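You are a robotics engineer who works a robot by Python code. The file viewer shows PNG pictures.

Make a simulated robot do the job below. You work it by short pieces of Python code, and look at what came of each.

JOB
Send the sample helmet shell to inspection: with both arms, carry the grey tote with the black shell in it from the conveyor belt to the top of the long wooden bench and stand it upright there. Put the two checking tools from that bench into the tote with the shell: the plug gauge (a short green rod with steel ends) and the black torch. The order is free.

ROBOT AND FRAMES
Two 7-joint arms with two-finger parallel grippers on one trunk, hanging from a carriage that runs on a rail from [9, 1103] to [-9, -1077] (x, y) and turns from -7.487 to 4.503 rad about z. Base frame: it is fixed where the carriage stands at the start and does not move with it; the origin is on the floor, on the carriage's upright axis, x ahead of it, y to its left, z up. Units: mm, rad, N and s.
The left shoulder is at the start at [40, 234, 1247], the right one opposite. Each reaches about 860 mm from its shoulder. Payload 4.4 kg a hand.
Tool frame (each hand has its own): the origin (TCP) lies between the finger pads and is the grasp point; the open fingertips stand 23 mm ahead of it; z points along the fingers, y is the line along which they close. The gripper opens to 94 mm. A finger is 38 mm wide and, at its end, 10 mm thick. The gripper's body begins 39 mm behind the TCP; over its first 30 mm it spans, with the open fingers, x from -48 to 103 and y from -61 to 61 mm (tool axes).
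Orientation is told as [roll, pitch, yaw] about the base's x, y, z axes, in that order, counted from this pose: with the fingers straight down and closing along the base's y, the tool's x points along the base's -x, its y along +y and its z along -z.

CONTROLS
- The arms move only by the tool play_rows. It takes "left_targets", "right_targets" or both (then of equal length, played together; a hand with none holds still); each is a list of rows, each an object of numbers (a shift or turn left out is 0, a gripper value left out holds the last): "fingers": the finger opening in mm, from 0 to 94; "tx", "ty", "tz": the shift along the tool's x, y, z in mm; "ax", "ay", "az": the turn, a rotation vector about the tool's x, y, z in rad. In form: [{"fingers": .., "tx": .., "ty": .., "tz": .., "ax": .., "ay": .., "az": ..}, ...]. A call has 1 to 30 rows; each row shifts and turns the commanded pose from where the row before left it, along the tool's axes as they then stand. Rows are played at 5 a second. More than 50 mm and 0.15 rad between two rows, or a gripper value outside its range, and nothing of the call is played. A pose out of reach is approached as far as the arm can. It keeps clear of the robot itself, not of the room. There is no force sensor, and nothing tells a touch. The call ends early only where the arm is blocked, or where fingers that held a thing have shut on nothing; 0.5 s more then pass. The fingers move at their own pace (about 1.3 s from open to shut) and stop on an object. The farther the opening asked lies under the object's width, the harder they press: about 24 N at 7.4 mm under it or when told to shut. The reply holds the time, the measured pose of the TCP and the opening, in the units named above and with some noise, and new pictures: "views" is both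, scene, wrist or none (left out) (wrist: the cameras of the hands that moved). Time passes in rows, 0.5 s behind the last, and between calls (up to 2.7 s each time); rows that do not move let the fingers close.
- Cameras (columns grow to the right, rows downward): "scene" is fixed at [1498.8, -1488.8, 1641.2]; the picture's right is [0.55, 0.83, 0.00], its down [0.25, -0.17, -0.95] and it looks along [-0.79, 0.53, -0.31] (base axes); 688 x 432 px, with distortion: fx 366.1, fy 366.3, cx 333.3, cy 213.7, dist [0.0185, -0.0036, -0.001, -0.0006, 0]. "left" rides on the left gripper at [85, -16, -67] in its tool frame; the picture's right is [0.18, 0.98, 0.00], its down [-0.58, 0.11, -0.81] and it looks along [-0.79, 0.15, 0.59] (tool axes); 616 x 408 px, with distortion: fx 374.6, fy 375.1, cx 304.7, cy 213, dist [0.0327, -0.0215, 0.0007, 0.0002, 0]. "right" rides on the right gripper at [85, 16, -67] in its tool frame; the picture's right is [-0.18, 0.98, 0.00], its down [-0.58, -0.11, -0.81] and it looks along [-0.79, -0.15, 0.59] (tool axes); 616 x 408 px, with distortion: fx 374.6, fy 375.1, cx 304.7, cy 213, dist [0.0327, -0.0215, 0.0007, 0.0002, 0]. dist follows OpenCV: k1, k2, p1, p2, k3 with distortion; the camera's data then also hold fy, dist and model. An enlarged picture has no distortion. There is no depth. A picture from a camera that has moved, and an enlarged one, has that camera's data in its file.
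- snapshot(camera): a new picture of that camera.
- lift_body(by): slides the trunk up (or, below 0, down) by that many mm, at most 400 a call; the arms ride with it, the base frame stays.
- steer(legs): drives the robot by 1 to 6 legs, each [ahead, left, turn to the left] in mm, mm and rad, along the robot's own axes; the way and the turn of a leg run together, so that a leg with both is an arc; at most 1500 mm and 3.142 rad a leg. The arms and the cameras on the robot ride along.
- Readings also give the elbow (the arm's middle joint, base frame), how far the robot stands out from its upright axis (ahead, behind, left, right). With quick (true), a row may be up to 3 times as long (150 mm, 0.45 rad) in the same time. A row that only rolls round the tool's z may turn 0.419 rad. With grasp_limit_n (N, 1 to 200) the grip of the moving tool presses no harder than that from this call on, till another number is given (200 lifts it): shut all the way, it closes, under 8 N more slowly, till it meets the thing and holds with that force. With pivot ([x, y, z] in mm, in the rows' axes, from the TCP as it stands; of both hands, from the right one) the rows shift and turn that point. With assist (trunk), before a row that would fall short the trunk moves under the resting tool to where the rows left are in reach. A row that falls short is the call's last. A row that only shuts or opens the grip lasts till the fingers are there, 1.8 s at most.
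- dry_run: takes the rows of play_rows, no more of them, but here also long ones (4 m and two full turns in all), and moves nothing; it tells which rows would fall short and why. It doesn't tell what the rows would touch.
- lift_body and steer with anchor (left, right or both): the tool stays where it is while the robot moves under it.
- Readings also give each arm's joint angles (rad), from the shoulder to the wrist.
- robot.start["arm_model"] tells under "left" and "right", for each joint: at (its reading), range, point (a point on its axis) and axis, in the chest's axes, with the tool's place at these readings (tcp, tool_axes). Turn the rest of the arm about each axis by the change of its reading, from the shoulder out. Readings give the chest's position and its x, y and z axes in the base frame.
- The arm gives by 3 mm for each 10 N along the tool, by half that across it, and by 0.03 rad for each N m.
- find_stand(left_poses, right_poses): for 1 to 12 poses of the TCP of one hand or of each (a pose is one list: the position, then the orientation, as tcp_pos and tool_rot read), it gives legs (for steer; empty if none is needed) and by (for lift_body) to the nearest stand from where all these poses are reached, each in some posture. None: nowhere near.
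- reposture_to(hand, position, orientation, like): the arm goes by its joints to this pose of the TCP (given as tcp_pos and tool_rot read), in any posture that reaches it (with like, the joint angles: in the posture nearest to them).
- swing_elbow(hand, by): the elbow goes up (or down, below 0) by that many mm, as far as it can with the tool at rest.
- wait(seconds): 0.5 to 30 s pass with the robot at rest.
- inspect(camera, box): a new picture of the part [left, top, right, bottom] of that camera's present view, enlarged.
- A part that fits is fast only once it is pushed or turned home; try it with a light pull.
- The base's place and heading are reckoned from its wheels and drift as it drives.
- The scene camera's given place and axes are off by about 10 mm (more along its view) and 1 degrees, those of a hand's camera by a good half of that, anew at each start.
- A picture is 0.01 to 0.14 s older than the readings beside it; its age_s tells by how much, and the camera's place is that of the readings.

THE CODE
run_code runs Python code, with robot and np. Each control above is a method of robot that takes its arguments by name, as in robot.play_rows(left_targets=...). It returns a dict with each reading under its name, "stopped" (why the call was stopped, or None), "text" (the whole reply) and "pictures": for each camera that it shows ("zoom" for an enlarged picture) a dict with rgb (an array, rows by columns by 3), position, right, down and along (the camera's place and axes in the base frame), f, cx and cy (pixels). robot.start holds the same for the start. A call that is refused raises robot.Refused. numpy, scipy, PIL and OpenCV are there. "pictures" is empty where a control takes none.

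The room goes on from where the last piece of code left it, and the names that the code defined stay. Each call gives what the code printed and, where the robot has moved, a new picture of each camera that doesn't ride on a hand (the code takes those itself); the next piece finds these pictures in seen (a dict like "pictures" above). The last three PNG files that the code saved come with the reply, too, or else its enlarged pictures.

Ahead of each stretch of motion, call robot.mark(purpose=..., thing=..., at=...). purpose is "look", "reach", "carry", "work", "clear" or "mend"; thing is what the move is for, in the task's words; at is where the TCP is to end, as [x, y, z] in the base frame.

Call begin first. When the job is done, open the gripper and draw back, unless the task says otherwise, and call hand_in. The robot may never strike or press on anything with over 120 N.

Request:
begin()

```text
The code runs in /workdir/runs/start0.
time: 0.0
left_tcp_pos: [314.3, 386.8, 1290.2]
left_tool_rot: [0.0, 0.0, 0.001]
left_finger_gap: 94.1
left_joint angles: [0.155, 2.035, 0.244, 2.199, 2.18, -1.606, 0.661]
left_elbow: [43.2, 565.0, 1423.8]
right_tcp_pos: [608.9, 51.9, 1288.1]
right_tool_rot: [-0.002, 0.0, 0.0]
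right_finger_gap: 94.1
right_joint angles: [1.838, -0.077, -1.382, 0.798, -1.491, 1.874, -2.229]
right_elbow: [395.7, -174.8, 1351.8]
trunk travel left (down, up): [-384.0, 386.0]
robot x, y, heading: [0.6, -1.0, 0.002]
stands out: [665.0, 94.0, 650.0, 296.0]
chest position: [1.3, -0.4, 1244.9]
chest axes: [[1.0, 0.0, 0.0], [0.0, 1.0, 0.0], [0.0, 0.0, 1.0]]
at 0 s; pictures: scene
```

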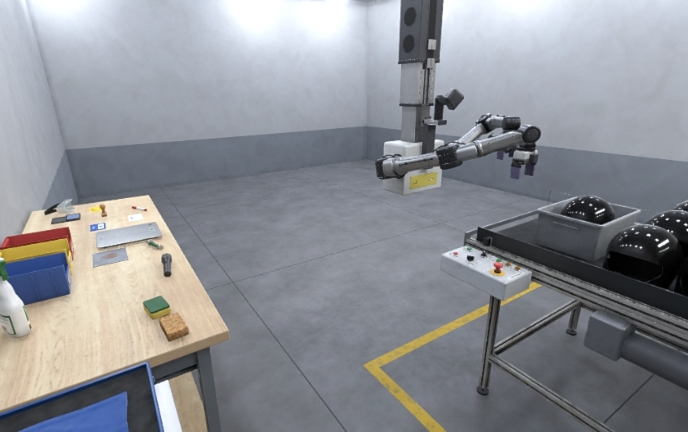

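```python
import json
from PIL import Image
s=robot.start
for k,v in s.items():
    if k not in('pictures','text'): print(k, v)
print({k:(v if k!='rgb' else v.shape) for k,v in s['pictures']['scene'].items()})
def save(p,name,scale=1):
    im=Image.fromarray(np.asarray(p['rgb']).astype(np.uint8))
    if scale!=1: im=im.resize((int(im.width*scale),int(im.height*scale)),Image.LANCZOS)
    im.save(name)
r=robot.inspect(camera='scene',box=[480,150,688,320]); z1=r['pictures']['zoom']; save(z1,'z1.png')
print({k:(v if k!='rgb' else v.shape) for k,v in z1.items()})
r=robot.inspect(camera='scene',box=[0,180,240,360]); z2=r['pictures']['zoom']; save(z2,'z2.png')
print(r['text'])
```

```text
stopped None
time 0.0
left_tcp_pos [314.3, 386.8, 1290.2]
left_tool_rot [0.0, 0.0, 0.001]
left_finger_gap 94.1
left_joint angles [0.155, 2.035, 0.244, 2.199, 2.18, -1.606, 0.661]
left_elbow [43.2, 565.0, 1423.8]
right_tcp_pos [608.9, 51.9, 1288.1]
right_tool_rot [-0.002, 0.0, 0.0]
right_finger_gap 94.1
right_joint angles [1.838, -0.077, -1.382, 0.798, -1.491, 1.874, -2.229]
right_elbow [395.7, -174.8, 1351.8]
trunk travel left (down, up) [-384.0, 386.0]
robot x, y, heading [0.6, -1.0, 0.002]
stands out [665.0, 94.0, 650.0, 296.0]
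chest position [1.3, -0.4, 1244.9]
chest axes [[1.0, 0.0, 0.0], [0.0, 1.0, 0.0], [0.0, 0.0, 1.0]]
arm_model {'left': {'at': [0.15568, 2.03488, 0.24417, 2.19894, 2.17974, -1.60535, 0.66165], 'range': [[-1.15192, 2.96706], [-0.40143, 2.56563], [-2.56563, 2.56563], [0.03491, 2.51327], [-2.86234, 2.86234], [-2.00713, 2.00713], [-3.00197, 3.00197]], 'point': [[40.0, 161.4, 0.0], [40.0, 234.3, 0.0], [32.2, 334.8, 49.7], [42.9, 565.8, 177.0], [140.4, 522.6, 198.5], [315.1, 386.9, 206.2], [315.1, 386.9, 151.2]], 'axis': [[0.0, -1.0, 0.0], [0.9879, 0.0, 0.155], [0.0694, -0.8942, -0.4422], [0.3734, 0.4344, -0.8197], [-0.7893, 0.6131, -0.0347], [-0.6134, -0.7897, -0.0001], [-0.0001, 0.0, 1.0]], 'slides': [False, False, False, False, False, False, False], 'tcp': [315.1, 386.9, 44.2], 'tool_axes': [[-1.0, -0.0013, -0.0001], [-0.0013, 1.0, 0.0], [0.0001, 0.0, -1.0]]}, 'right': {'at': [1.83818, -0.07697, -1.38178, 0.79814, -1.49103, 1.87466, -2.22913], 'range': [[-1.15192, 2.96706], [-0.40143, 2.56563], [-2.56563, 2.56563], [0.03491, 2.51327], [-2.86234, 2.86234], [-2.00713, 2.00713], [-3.00197, 3.00197]], 'point': [[40.0, -161.4, 0.0], [40.0, -234.4, 0.0], [148.0, -225.7, 29.6], [396.3, -174.9, 103.7], [481.3, -115.9, 137.2], [610.4, 51.2, 203.5], [610.4, 51.2, 148.5]], 'axis': [[0.0, -1.0, 0.0], [0.2641, 0.0, -0.9645], [0.9616, 0.077, 0.2633], [-0.2455, -0.1874, 0.9511], [0.5835, 0.7549, 0.2993], [-0.7912, 0.6115, 0.0001], [0.0, 0.0002, -1.0]], 'slides': [False, False, False, False, False, False, False], 'tcp': [610.4, 51.2, 41.5], 'tool_axes': [[-1.0, -0.0003, 0.0], [-0.0003, 1.0, 0.0002], [0.0, 0.0002, -1.0]]}}
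{'position': array([ 1498.8, -1488.8,  1641.2]), 'right': array([0.5521, 0.8338, 0.    ]), 'down': array([ 0.2545, -0.1685, -0.9523]), 'along': array([-0.794 ,  0.5258, -0.3052]), 'f': 366.1, 'cx': 333.3, 'cy': 213.7, 'fy': 366.3, 'dist': array([ 0.0185, -0.0036, -0.001 , -0.0006,  0.    ]), 'model': 'radial', 'age_s': 0.043, 'rgb': (432, 688, 3)}
{'position': array([ 1498.8, -1488.8,  1641.2]), 'right': array([0.5521, 0.8338, 0.    ]), 'down': array([ 0.2545, -0.1685, -0.9523]), 'along': array([-0.794 ,  0.5258, -0.3052]), 'f': 936.2, 'cx': -211.0, 'cy': 161.9, 'age_s': 0.043, 'rgb': (433, 688, 3)}
2.41 times; it has an f, cx and cy of its own
at 0 s; pictures: z1.png, z2.png
```

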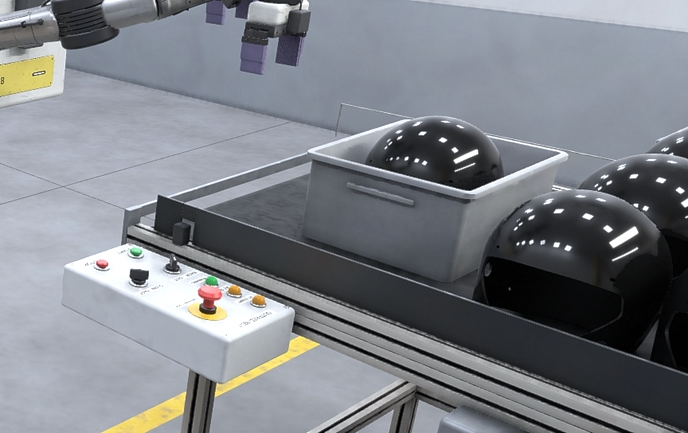

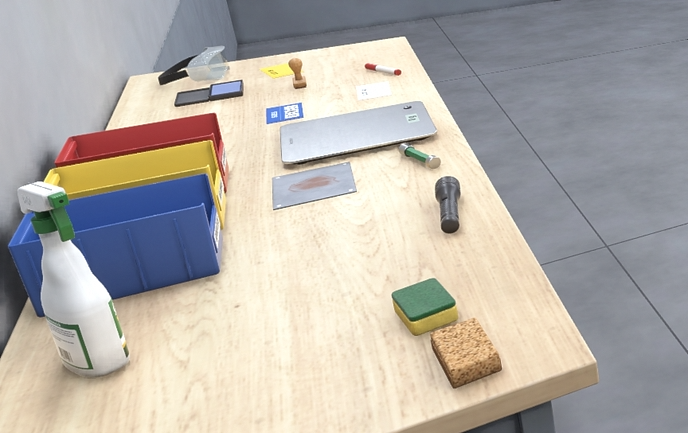

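```python
r=robot.snapshot(camera='left'); L0=r['pictures']['left']; save(L0,'L0.png',1.5)
r=robot.snapshot(camera='right'); R0=r['pictures']['right']; save(R0,'R0.png',1.5)
print({k:(v if k!='rgb' else v.shape) for k,v in L0.items()})
print({k:(v if k!='rgb' else v.shape) for k,v in R0.items()})
print(r.keys())
```

```text
{'position': array([ 230.6,  369.3, 1357.3]), 'right': array([-1.855e-01,  9.827e-01,  7.000e-04]), 'down': array([0.5813, 0.1091, 0.8064]), 'along': array([ 0.7923,  0.15  , -0.5914]), 'f': 374.6, 'cx': 304.7, 'cy': 213.0, 'fy': 375.1, 'dist': array([ 0.0327, -0.0215,  0.0007,  0.0002,  0.    ]), 'model': 'radial', 'age_s': 0.043, 'rgb': (408, 616, 3)}
{'position': array([ 524.6,   68.4, 1355.3]), 'right': array([1.845e-01, 9.829e-01, 1.000e-04]), 'down': array([ 0.5815, -0.1092,  0.8062]), 'along': array([ 0.7923, -0.1488, -0.5916]), 'f': 374.6, 'cx': 304.7, 'cy': 213.0, 'fy': 375.1, 'dist': array([ 0.0327, -0.0215,  0.0007,  0.0002,  0.    ]), 'model': 'radial', 'age_s': 0.047, 'rgb': (408, 616, 3)}
dict_keys(['stopped', 'text', 'taken', 'pictures'])
at 0 s; pictures: L0.png, R0.png
```

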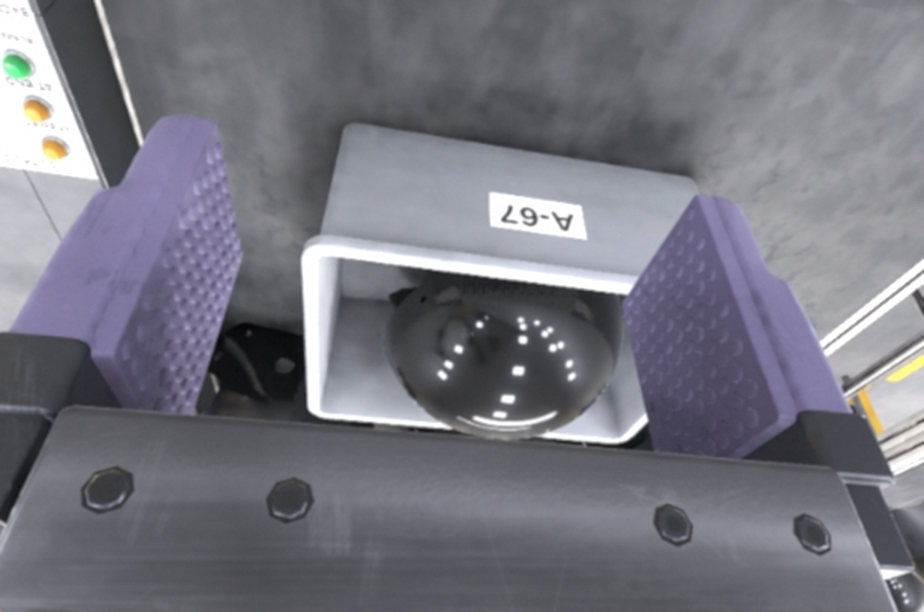

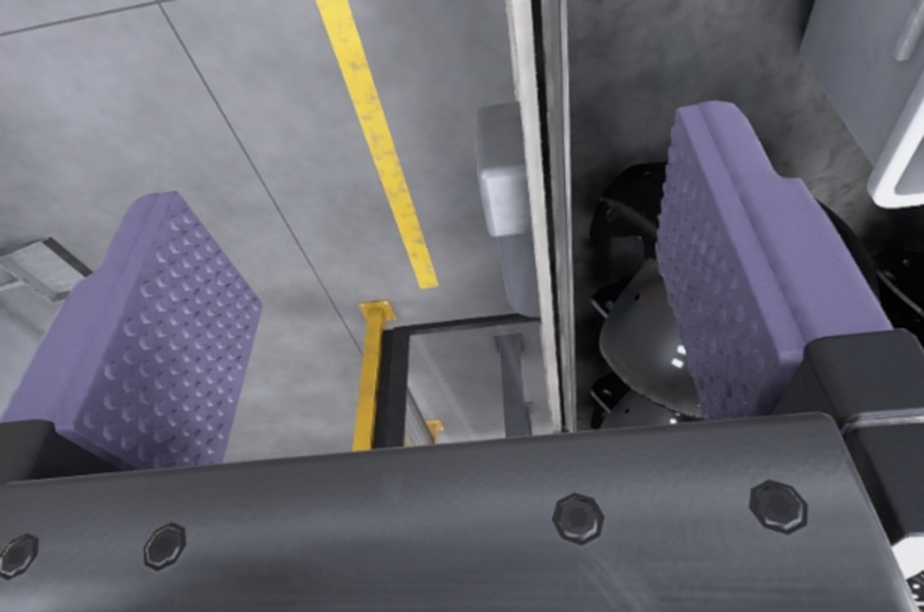

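```python
import cv2
def ray(p,u,v):
    fx=p['f']; fy=p.get('fy',fx)
    if 'dist' in p and p['dist'] is not None:
        K=np.array([[fx,0,p['cx']],[0,fy,p['cy']],[0,0,1]])
        x,y=cv2.undistortPoints(np.array([[[u,v]]],float),K,np.array(p['dist'],float))[0,0]
    else:
        x,y=(u-p['cx'])/fx,(v-p['cy'])/fy
    d=x*np.array(p['right'])+y*np.array(p['down'])+np.array(p['along'])
    return np.array(p['position'],float),d/np.linalg.norm(d)
def onz(p,u,v,z):
    o,d=ray(p,u,v); return o+d*(z-o[2])/d[2]
def tri(*obs):
    A=np.zeros((3,3));b=np.zeros(3);rs=[]
    for p,u,v in obs:
        o,d=ray(p,u,v);M=np.eye(3)-np.outer(d,d);A+=M;b+=M@o;rs.append((o,M))
    X=np.linalg.solve(A,b)
    return X.round(1),[round(float(np.linalg.norm(M@(X-o))),1) for o,M in rs]
def proj(p,X):
    X=np.atleast_2d(np.array(X,float))-np.array(p['position'])
    c=np.stack([X@np.array(p['right']),X@np.array(p['down']),X@np.array(p['along'])],1)
    fx=p['f']; fy=p.get('fy',fx)
    K=np.array([[fx,0,p['cx']],[0,fy,p['cy']],[0,0,1]])
    d=np.array(p['dist'],float) if 'dist' in p else np.zeros(5)
    return cv2.projectPoints(c,np.zeros(3),np.zeros(3),K,d)[0][:,0]
def zoom(cam,box,name=None,scale=1):
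    p=robot.inspect(camera=cam,box=box)['pictures']['zoom']
    if name: save(p,name,scale)
    return p
S0=s['pictures']['scene']
zt=zoom('scene',[525,185,655,267],'zt.png',1.5)
zl=zoom('left',[180,60,480,310],'zl.png',1.5)
zr=zoom('right',[416,0,616,160],'zr.png',1.5)
for p in(zt,zl,zr): print(p['rgb'].shape,p['f'],p['cx'],p['cy'])
```

```text
(433, 688, 3) 1943.3 -1008.1 151.0
(411, 616, 3) 618.3 266.7 251.1
(411, 616, 3) 971.1 -208.0 546.6
at 0 s; pictures: zt.png, zl.png, zr.png
```

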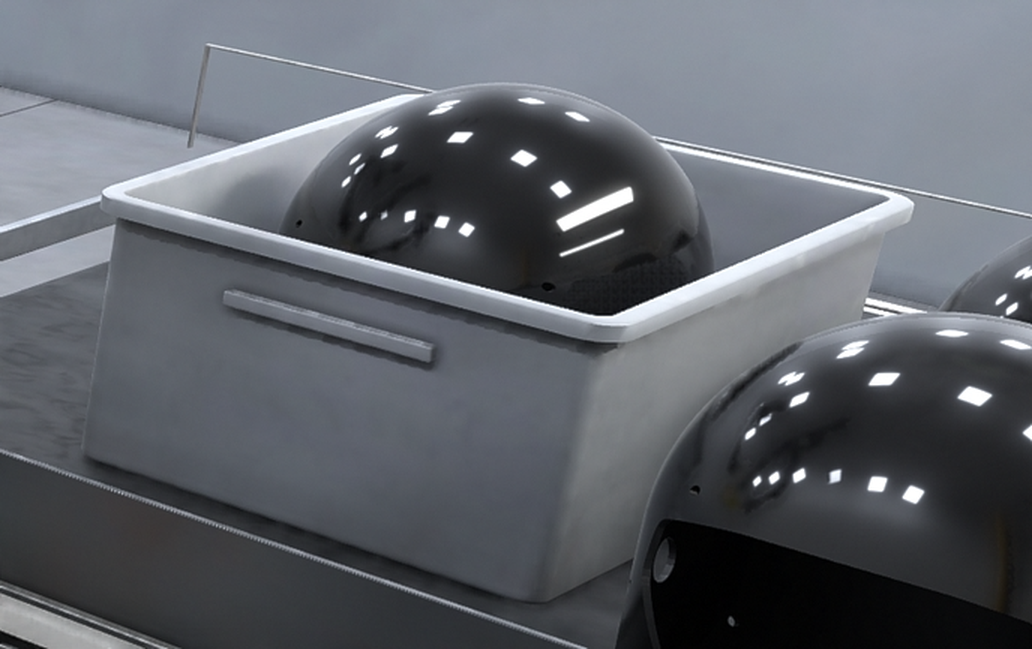

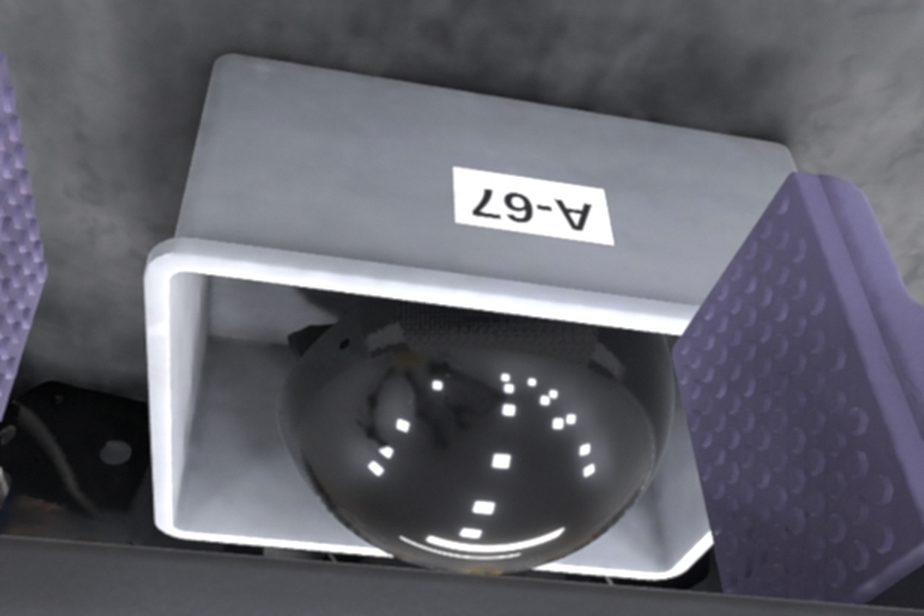

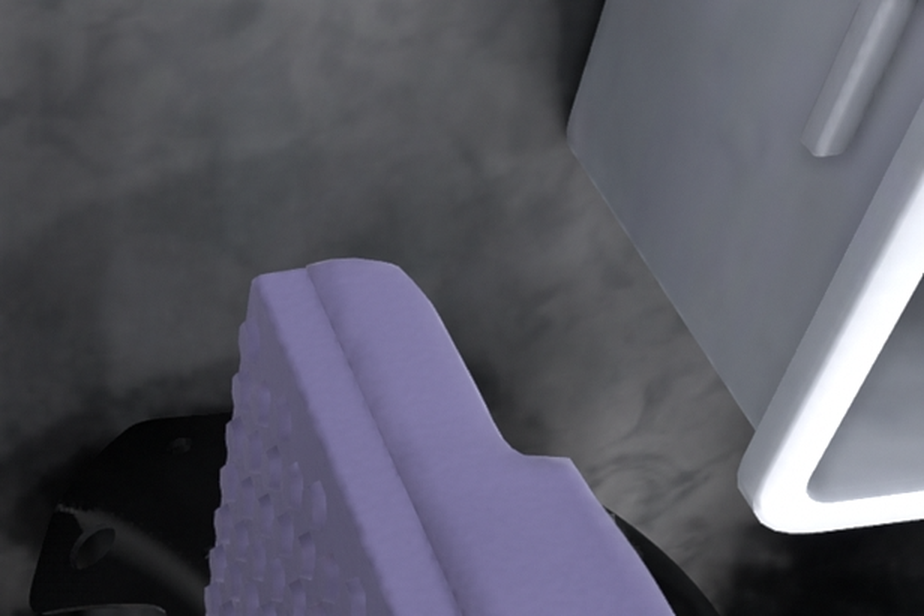

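```python
k=1/1.5
def o(p,u,v): return (p,u*k,v*k)
print('A',tri(o(zt,103,192),o(zl,150,256)))
print('B',tri(o(zt,615,326),o(zl,161,533),o(zr,772,527)))
print('B lr',tri(o(zl,161,533),o(zr,772,527)))
print('C',tri(o(zt,912,203),o(zl,683,579)))
print('a',tri(o(zt,85,457),o(zl,220,57)))
print('b',tri(o(zt,540,602),o(zr,568,138)))
print('handle',tri(o(zt,432,350),o(zr,815,152)))
zb=zoom('scene',[80,210,200,290],'zb.png',1.5)
zb2=zoom('scene',[0,240,240,432],'zb2.png',1.5)
zb3=zoom('scene',[20,185,180,255],'zb3.png',1.5)
```

```text
A (array([ 572.2,  328.7, 1080.3]), [28.4, 28.4])
B (array([ 863.8,  320.3, 1066.2]), [36.8, 16.7, 20.3])
B lr (array([ 852.1,  312.2, 1053.7]), [1.7, 1.7])
C (array([ 877.2,  728.3, 1074.2]), [26.9, 26.9])
a (array([583.9, 341.1, 905.5]), [25.8, 25.8])
b (array([853.7, 326.1, 902.5]), [32.9, 32.9])
handle (array([ 779.2,  316.9, 1035.1]), [30.4, 30.4])
at 0 s; pictures: zb.png, zb2.png, zb3.png
```

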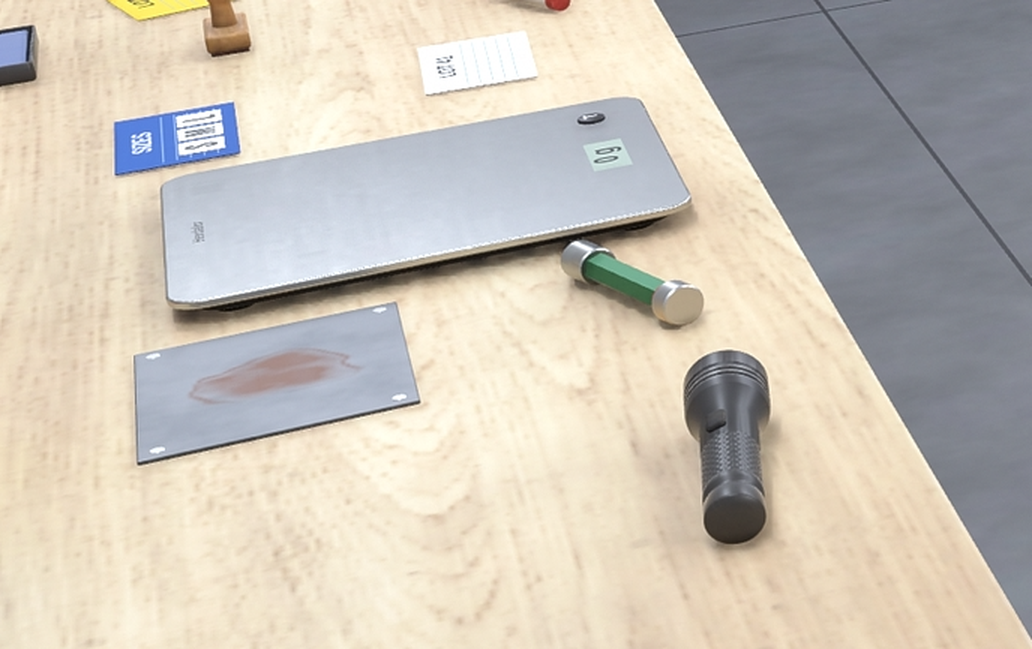

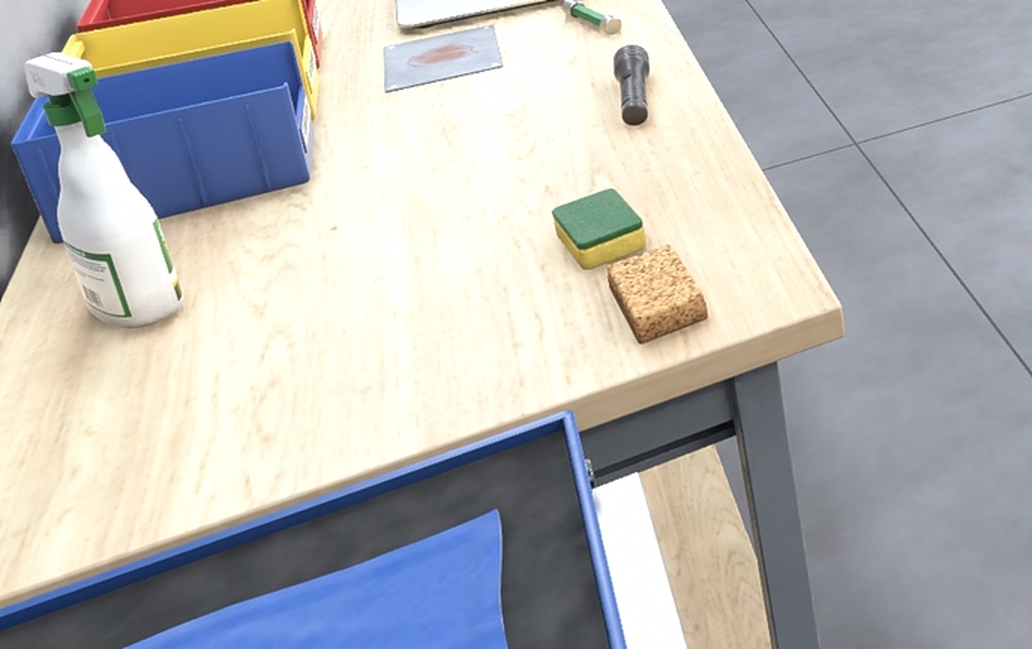

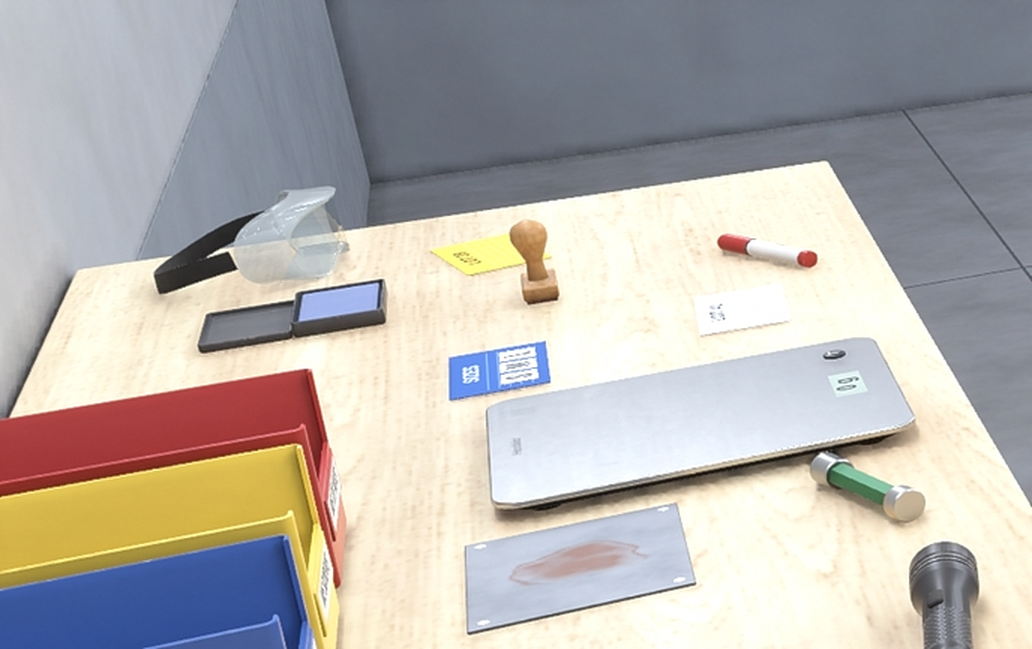

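```python
from PIL import ImageDraw
from scipy.spatial.transform import Rotation as Rot
R00=np.diag([-1.,1,-1])
def toolR(rpy): return Rot.from_euler('xyz',rpy).as_matrix()@R00
def rpy_of(R): return Rot.from_matrix(R@R00).as_euler('xyz')
def overlay(p,pts,name,scale=1.5,lines=(),col='red'):
    im=Image.fromarray(np.asarray(p['rgb']).astype(np.uint8)); im=im.resize((int(im.width*scale),int(im.height*scale)),Image.LANCZOS)
    d=ImageDraw.Draw(im)
    if len(pts):
        for u,v in (proj(p,pts)+.5)*scale-.5: d.ellipse([u-2,v-2,u+2,v+2],outline=col)
    for l in lines:
        l=np.array(l,float)
        pp=np.concatenate([np.linspace(l[i],l[i+1],12) for i in range(len(l)-1)])
        pp=pp[(pp-p['position'])@p['along']>20]
        if len(pp)>1: d.line([tuple(x) for x in (proj(p,pp)+.5)*scale-.5],fill=col,width=1)
    im.save(name)
zg=zoom('scene',[465,115,580,187])
pts=[]
for h in('left','right'):
    P=np.array(s[h+'_tcp_pos']);R=toolR(s[h+'_tool_rot'])
    for sy in(-1,1):
        for sx in(-1,1):
            pts.append(P+R@np.array([19*sx,(47+(10 if sy<0 else 0))*sy,23]))
overlay(zg,pts,'zg.png'); print(np.round(pts),((proj(zg,pts)+.5)*1.5-.5).round())
save(S0,'S0.png',2)
```

```text
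[[ 333.  330. 1267.]
 [ 295.  330. 1267.]
 [ 333.  434. 1267.]
 [ 295.  434. 1267.]
 [ 628.   -5. 1265.]
 [ 590.   -5. 1265.]
 [ 628.   99. 1265.]
 [ 590.   99. 1265.]] [[262. 479.]
 [206. 469.]
 [364. 461.]
 [308. 452.]
 [393. 651.]
 [320. 636.]
 [515. 624.]
 [443. 610.]]
at 0 s; pictures: zg.png, S0.png
```

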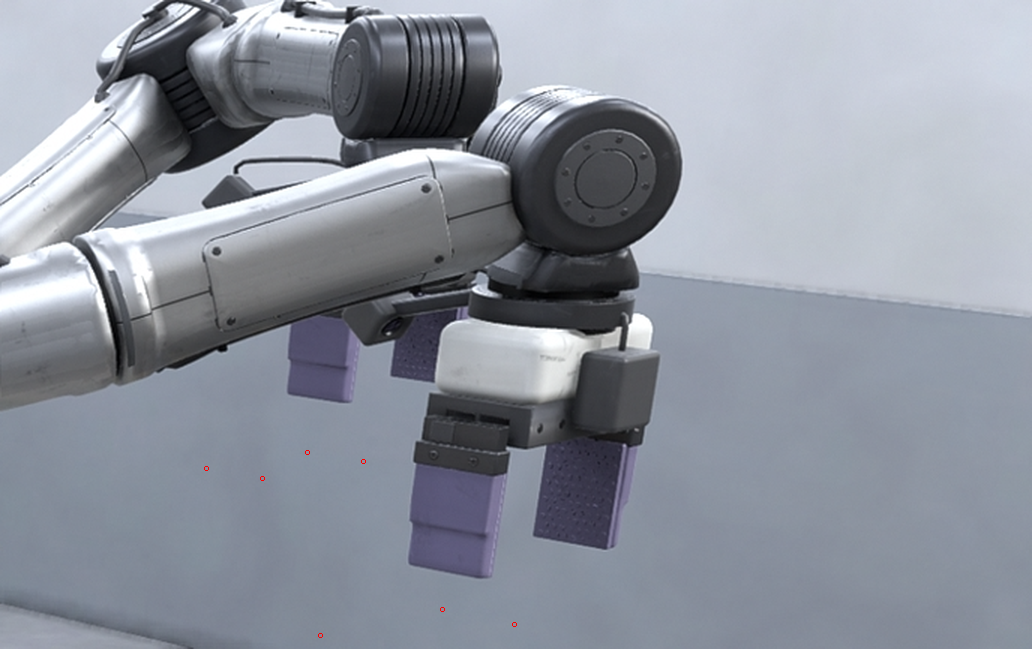

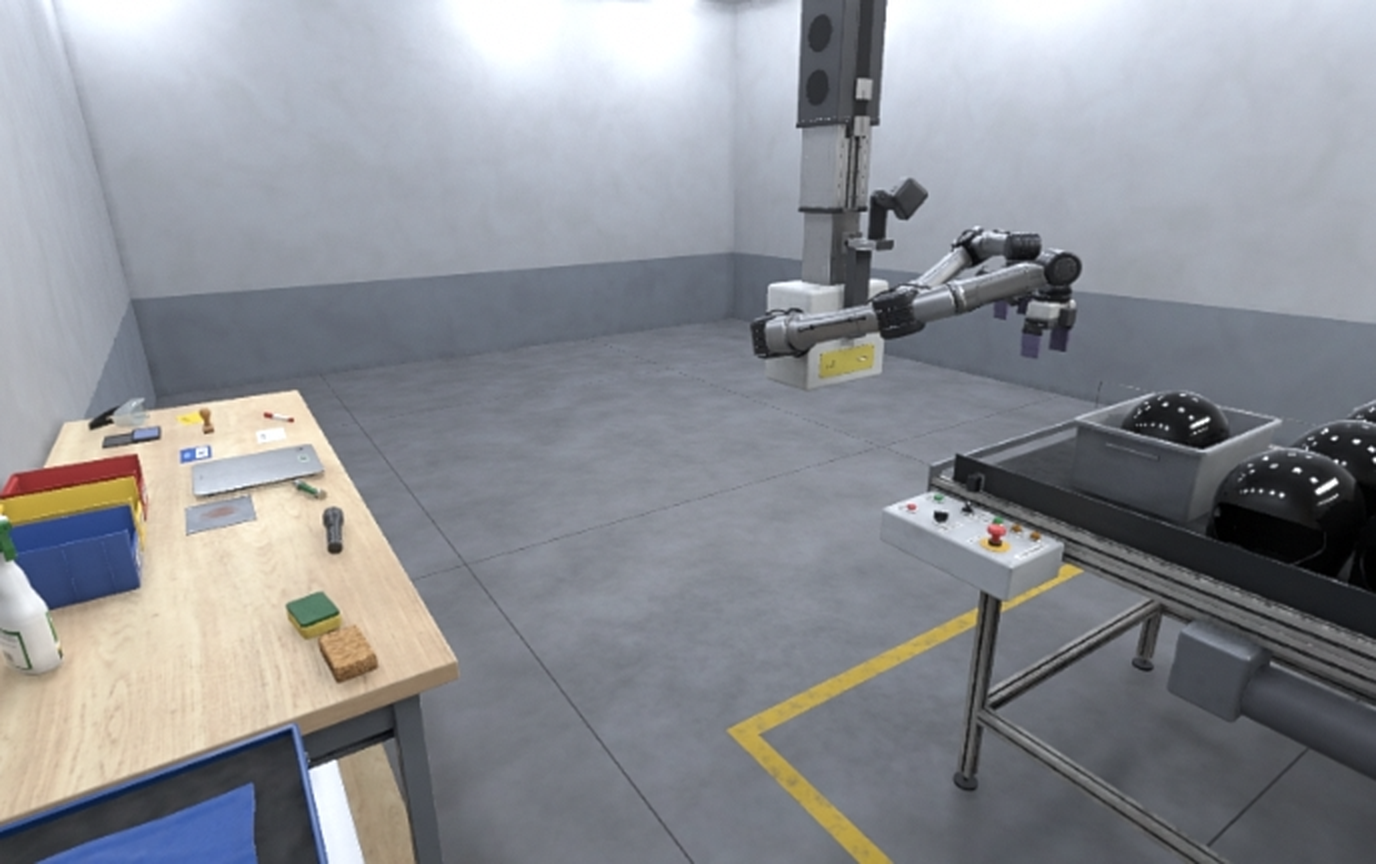

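```python
def mosaic(Z=4):
    W,H=688*Z,432*Z
    M=np.zeros((H,W,3),np.float32);Wt=np.zeros((H,W),np.float32)
    F=366.1*Z;CX=(333.3+.5)*Z-.5;CY=(213.7+.5)*Z-.5
    n=Z+1
    for i in range(n):
        for j in range(n):
            x0=(688-688/Z)*i/(n-1);y0=(432-432/Z)*j/(n-1)
            p=zoom('scene',[int(x0),int(y0),int(x0+688/Z),int(y0+432/Z)])
            a=F/p['f']
            A=np.array([[a,0,CX-a*p['cx']],[0,a,CY-a*p['cy']]])
            h,w=p['rgb'].shape[:2]
            wt=np.outer(np.hanning(h)+1e-3,np.hanning(w)+1e-3).astype(np.float32)
            M+=cv2.warpAffine(p['rgb'].astype(np.float32)*wt[...,None],A,(W,H));Wt+=cv2.warpAffine(wt,A,(W,H))
    q={k_:p[k_] for k_ in('position','right','down','along')}
    q.update(rgb=(M/np.maximum(Wt,1e-9)[...,None]).clip(0,255).astype(np.uint8),f=F,cx=CX,cy=CY)
    return q
M0=mosaic()
Image.fromarray(M0['rgb'][700:1728,0:1400]).save('ma.png')
Image.fromarray(M0['rgb'][700:1728,1352:2752]).save('mb.png')
save(M0,'M0.png',0.5)
```

```text
at 0 s; pictures: ma.png, mb.png, M0.png
```

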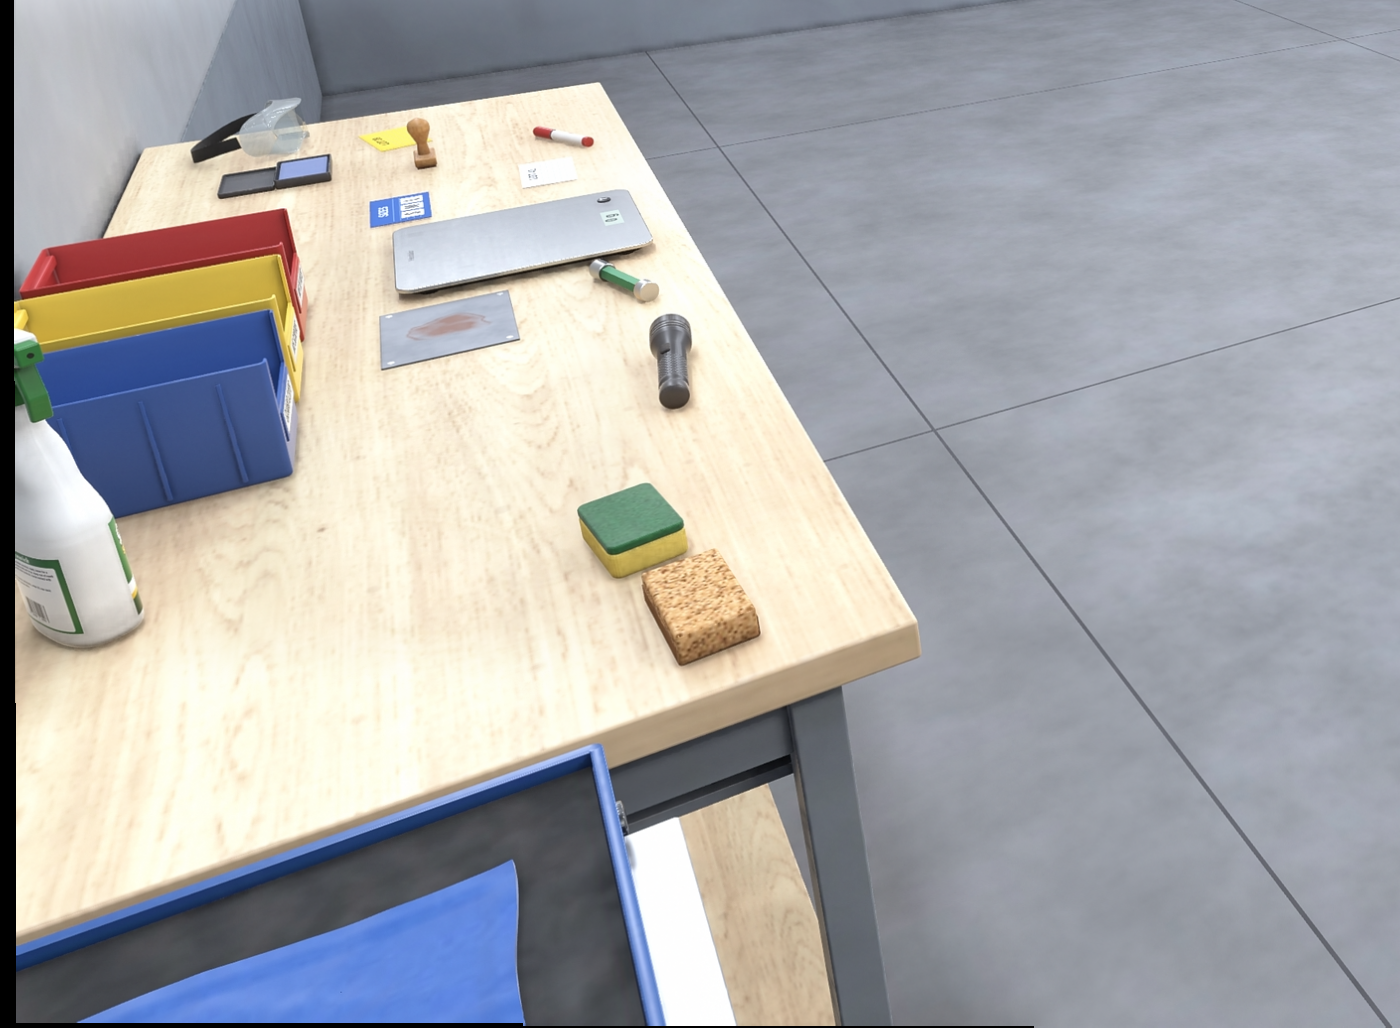

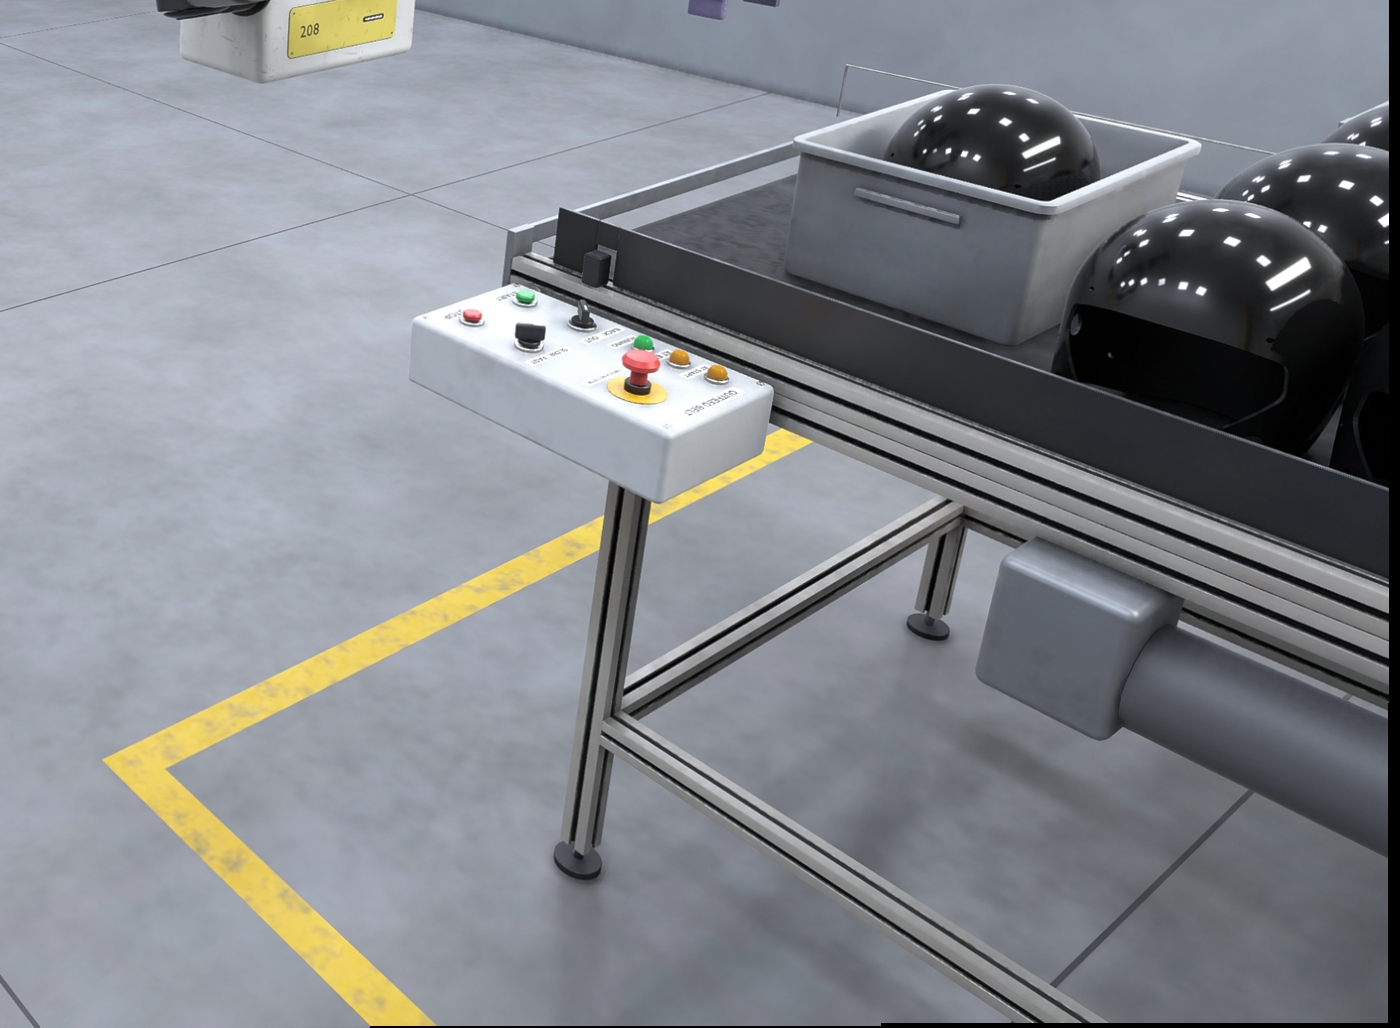

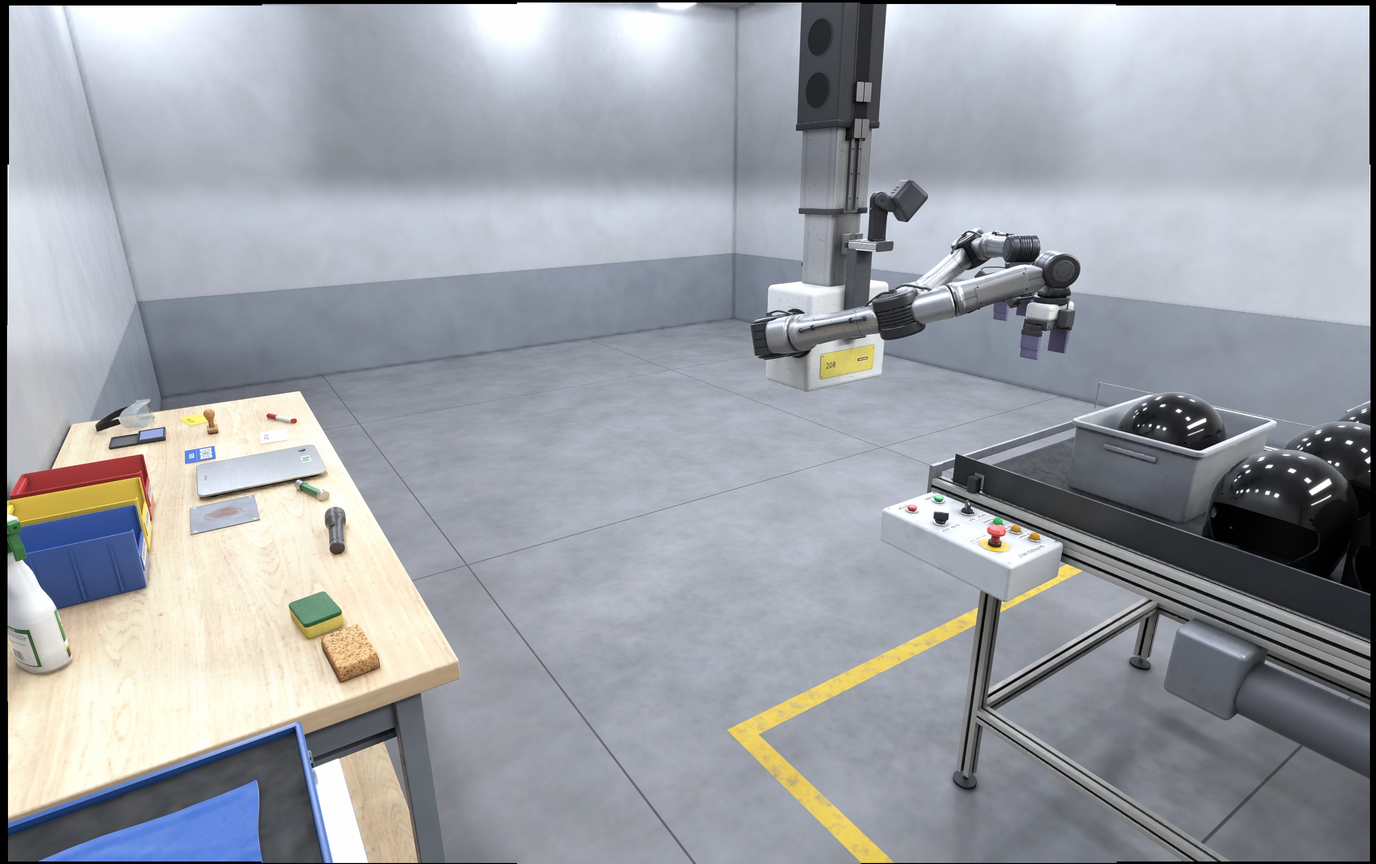

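```python
from scipy.optimize import least_squares
lines={'x':[((648,752),(1388,1724)),((601,784),(916,1319)),((1338,738),(1857,930)),((1455,1460),(1720,1725)),((1912,907),(2740,1186)),((1472,508),(2738,652))],
'y':[((826,1161),(2118,795)),((1455,1460),(2130,1130)),((650,858),(1338,738)),((276,604),(1468,508))],
'z':[((1474,20),(1468,636)),((134,12),(322,790))]}
fp=[((409,565),5),((487,577),4),((533,536),7),((610,548),6),((287,394),1),((347,403),0),((390,376),3)]
fpts=[np.array(p_) for p_ in pts]
def corr(p,x):
    q=dict(p);Rr=Rot.from_rotvec(x[:3]).as_matrix()
    for k_ in('right','down','along'): q[k_]=Rr@np.array(p[k_])
    q['position']=np.array(p['position'])+x[3:6]; return q
def res(x):
    r=[];m=corr(M0,x);g=corr(zg,x);c,s_=np.cos(x[6]),np.sin(x[6])
    ax={'x':np.array([c,s_,0]),'y':np.array([-s_,c,0]),'z':np.array([0,0,1.])}
    for a,ls in lines.items():
        for p1,p2 in ls:
            d1=ray(m,*p1)[1];d2=ray(m,*p2)[1];n=np.cross(d1,d2)
            r.append(n@ax[a]*1464/1.5)
    for (u,v),i in fp:
        r+=list((((proj(g,fpts[i])[0]+.5)*1.5-.5)-[u,v])/3)
    r+=list(x[3:6]/12)
    r.append((x[6]+0.00826)/0.01)
    return np.array(r)
sol=least_squares(res,np.zeros(7),x_scale=[.01]*3+[10]*3+[.01]);XS=sol.x;print(XS.round(4),res(XS).round(1))
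ztc=corr(zt,XS);Mc=corr(M0,XS)
print('A',tri(o(ztc,103,192),o(zl,150,256)))
print('B',tri(o(ztc,615,326),o(zl,161,533),o(zr,772,527)))
print('C',tri(o(ztc,912,203),o(zl,683,579)))
print('a',tri(o(ztc,85,457),o(zl,220,57)))
print('b',tri(o(ztc,540,602),o(zr,568,138)))
print('handle',tri(o(ztc,432,350),o(zr,815,152)))
print('green lamp',tri((Mc,1352+644,700+342),o(L0,17,66)),tri((Mc,1352+717,700+372),o(L0,55,149)))
for n,(u,v) in dict(f1=(935,1130),f2=(720,846),f3=(1338,738),f4=(1352+410,894),yel=(1455,1460),foot1=(1352+578,1565),foot2=(1352+928,1329)).items(): print(n,onz(Mc,u,v,0).round())
```

```text
[-2.31000e-02 -2.60000e-03  1.24000e-02 -1.10749e+01 -4.73400e-01
 -2.20760e+00 -1.00000e-02] [-0.5  0.  -0.6 -0.9  0.8  0.2  0.   0.8  1.3 -0.7 -0.5  1.9  0.3 -0.7
 -0.8  0.2  0.5 -0.5 -0.3  0.1  0.4  0.5 -0.5  0.4  0.4  0.2 -0.9 -0.
 -0.2 -0.2]
A (array([ 562.4,  312.3, 1053.9]), [1.8, 1.8])
B (array([ 851.1,  311.6, 1052.9]), [2.7, 3.1, 0.5])
C (array([ 851.6,  709.1, 1051.8]), [6.3, 6.3])
a (array([575.4, 323.8, 874.3]), [3.9, 3.9])
b (array([840.1, 316.3, 875.3]), [2.7, 2.7])
handle (array([ 764.7,  306.1, 1010.6]), [0.4, 0.4])
green lamp (array([580.6,  21.8, 859.1]), [4.7, 4.7]) (array([673.2,  21.8, 858.8]), [5.0, 5.0])
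f1 [-1511.  -674.     0.]
f2 [-4040.  -644.     0.]
f3 [-4045.  2061.     0.]
f4 [-1495.  2031.     0.]
yel [  -6. -336.    0.]
foot1 [540.  97.  -0.]
foot2 [ 545. 1062.    0.]
at 0 s; pictures: none, as the robot has not moved
```

```python
print('wall corner',onz(Mc,322,794,0).round(), onz(Mc,1468,638,0).round())
B=dict(c_fr=(916,1320),c_fl=(601,783),c_bl=(142,849),torch_tail=(675,1095),torch_head=(671,1028),g1=(598,967),g2=(647,990),
 scale1=(400,995),scale2=(654,945),scale3=(628,893),scale4=(392,935),plate1=(381,1069),plate2=(520,1039),plate3=(508,991),plate4=(379,1016),
 bin_blue=(292,1175),bin_blue2=(297,1130),bin_red=(305,1035),bottle=(90,1325),sp1=(617,1278),sp2=(687,1250),sp3=(582,1240),cork1=(681,1365),cork2=(760,1335),edge=(16,1615),marker=(563,842),stamp=(425,865),card=(548,873))
for z in(750,800,850,900):
    print(z,{n:onz(Mc,u,v,z)[:2].round().astype(int).tolist() for n,(u,v) in B.items()})
```

```text
wall corner [-5801. -1885.    -0.] [-5712.  4106.     0.]
750 {'c_fr': [225, -1186], 'c_fl': [-2179, -1161], 'c_bl': [-2194, -2007], 'torch_tail': [-424, -1299], 'torch_head': [-649, -1266], 'g1': [-963, -1322], 'g2': [-818, -1272], 'scale1': [-1019, -1591], 'scale2': [-1012, -1232], 'scale3': [-1316, -1227], 'scale4': [-1324, -1594], 'plate1': [-738, -1621], 'plate2': [-735, -1452], 'plate3': [-939, -1451], 'plate4': [-946, -1619], 'bin_blue': [-470, -1715], 'bin_blue2': [-599, -1713], 'bin_red': [-931, -1710], 'bottle': [-235, -1878], 'sp1': [-22, -1424], 'sp2': [-35, -1353], 'sp3': [-121, -1445], 'cork1': [167, -1394], 'cork2': [162, -1321], 'edge': [197, -1876], 'marker': [-1729, -1289], 'stamp': [-1727, -1530], 'card': [-1530, -1336]}
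800 {'c_fr': [296, -1203], 'c_fl': [-1973, -1179], 'c_bl': [-1987, -1978], 'torch_tail': [-317, -1310], 'torch_head': [-529, -1279], 'g1': [-825, -1331], 'g2': [-688, -1284], 'scale1': [-878, -1585], 'scale2': [-872, -1246], 'scale3': [-1159, -1242], 'scale4': [-1166, -1588], 'plate1': [-613, -1613], 'plate2': [-610, -1454], 'plate3': [-802, -1453], 'plate4': [-809, -1612], 'bin_blue': [-360, -1703], 'bin_blue2': [-481, -1700], 'bin_red': [-795, -1698], 'bottle': [-139, -1856], 'sp1': [63, -1427], 'sp2': [51, -1361], 'sp3': [-30, -1448], 'cork1': [241, -1399], 'cork2': [237, -1330], 'edge': [269, -1854], 'marker': [-1548, -1300], 'stamp': [-1546, -1528], 'card': [-1360, -1345]}
850 {'c_fr': [367, -1221], 'c_fl': [-1766, -1198], 'c_bl': [-1780, -1949], 'torch_tail': [-209, -1320], 'torch_head': [-409, -1291], 'g1': [-687, -1341], 'g2': [-558, -1297], 'scale1': [-737, -1579], 'scale2': [-731, -1261], 'scale3': [-1001, -1257], 'scale4': [-1008, -1582], 'plate1': [-488, -1606], 'plate2': [-485, -1456], 'plate3': [-666, -1455], 'plate4': [-672, -1605], 'bin_blue': [-250, -1690], 'bin_blue2': [-364, -1688], 'bin_red': [-659, -1685], 'bottle': [-42, -1834], 'sp1': [148, -1431], 'sp2': [136, -1368], 'sp3': [60, -1450], 'cork1': [316, -1405], 'cork2': [311, -1340], 'edge': [342, -1832], 'marker': [-1368, -1311], 'stamp': [-1366, -1525], 'card': [-1191, -1353]}
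900 {'c_fr': [438, -1238], 'c_fl': [-1560, -1216], 'c_bl': [-1573, -1920], 'torch_tail': [-102, -1331], 'torch_head': [-288, -1304], 'g1': [-549, -1350], 'g2': [-429, -1309], 'scale1': [-596, -1574], 'scale2': [-590, -1275], 'scale3': [-843, -1272], 'scale4': [-850, -1576], 'plate1': [-363, -1598], 'plate2': [-360, -1458], 'plate3': [-529, -1457], 'plate4': [-535, -1597], 'bin_blue': [-140, -1677], 'bin_blue2': [-247, -1675], 'bin_red': [-523, -1673], 'bottle': [55, -1812], 'sp1': [233, -1435], 'sp2': [222, -1376], 'sp3': [151, -1453], 'cork1': [390, -1410], 'cork2': [386, -1349], 'edge': [414, -1810], 'marker': [-1187, -1323], 'stamp': [-1185, -1523], 'card': [-1021, -1362]}
at 0 s; pictures: none, as the robot has not moved
```

```python
def topview(p,z,x0,x1,y0,y1,sc,name,grid=100,polys=()):
    xs=np.arange(x0,x1,1/sc);ys=np.arange(y1,y0,-1/sc)
    X,Y=np.meshgrid(xs,ys);P=np.stack([X.ravel(),Y.ravel(),np.full(X.size,z)],1)
    Q=P-p['position'];c=np.stack([Q@p['right'],Q@p['down'],Q@p['along']],1)
    x=c[:,0]/c[:,2];y=c[:,1]/c[:,2]
    if 'dist' in p:
        k1,k2,p1,p2,k3=p['dist'];r2=np.minimum(x*x+y*y,1.5);f_=1+k1*r2+k2*r2*r2
        x,y=x*f_+2*p1*x*y+p2*(r2+2*x*x),y*f_+p1*(r2+2*y*y)+2*p2*x*y
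    u=(x*p['f']+p['cx']);v=(y*p.get('fy',p['f'])+p['cy']);u[c[:,2]<=0]=-1
    im=Image.fromarray(cv2.remap(p['rgb'],u.reshape(X.shape).astype(np.float32),v.reshape(X.shape).astype(np.float32),cv2.INTER_CUBIC))
    d=ImageDraw.Draw(im)
    for gx in range(int(np.ceil(x0/grid))*grid,int(x1),grid): d.line([((gx-x0)*sc,0),((gx-x0)*sc,im.height)],fill=(0,160,255));d.text(((gx-x0)*sc+2,2),str(gx),fill='red')
    for gy in range(int(np.ceil(y0/grid))*grid,int(y1),grid): d.line([(0,(y1-gy)*sc),(im.width,(y1-gy)*sc)],fill=(0,160,255));d.text((2,(y1-gy)*sc+2),str(gy),fill='red')
    for pl in polys: d.line([((a-x0)*sc,(y1-b)*sc) for a,b in pl],fill='red')
    im.save(name)
topview(Mc,900,-900,500,-1950,-1150,0.9,'top.png')
sil_s=[(284,230),(300,190),(330,153),(370,121),(420,97),(470,85),(505,83),(550,88),(600,105),(650,137),(690,182),(708,230),(713,265)]
sil_l=[(279,410),(285,378),(290,460),(320,510),(380,550),(440,572),(480,576),(530,571),(590,543),(640,495),(668,440),(675,390)]
obs=[(ztc,u*k,v*k) for u,v in sil_s]+[(zl,u*k,v*k) for u,v in sil_l]
def eres(x):
    r=[]
    for p,u,v in obs:
        o_,d=ray(p,u,v);o2=(o_-x[:3])/x[3:6];d2=d/x[3:6];d2/=np.linalg.norm(d2)
        r.append((np.linalg.norm(o2-(o2@d2)*d2)-1)*120)
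    return np.array(r+list((x[3:6]-125)/30))
e=least_squares(eres,[707,510,1000,125,125,125]);print(e.x.round(),eres(e.x).round(1))
topview(zl,1053,500,920,250,780,1.6,'top2.png',50)
zto=zoom('scene',[140,232,200,282],'zto.png',1.5)
```

```text
[ 707.  507. 1006.  109.  128.  116.] [ 1.3  1.4 -0.2 -1.  -1.7 -2.  -2.4 -3.  -3.9 -4.  -2.4 -1.9 -0.4 -1.1
 -5.7  1.7  4.3  2.3  3.5  3.7  4.   1.7  0.5  1.3  2.4 -0.5  0.1 -0.3]
at 0 s; pictures: top.png, top2.png, zto.png
```

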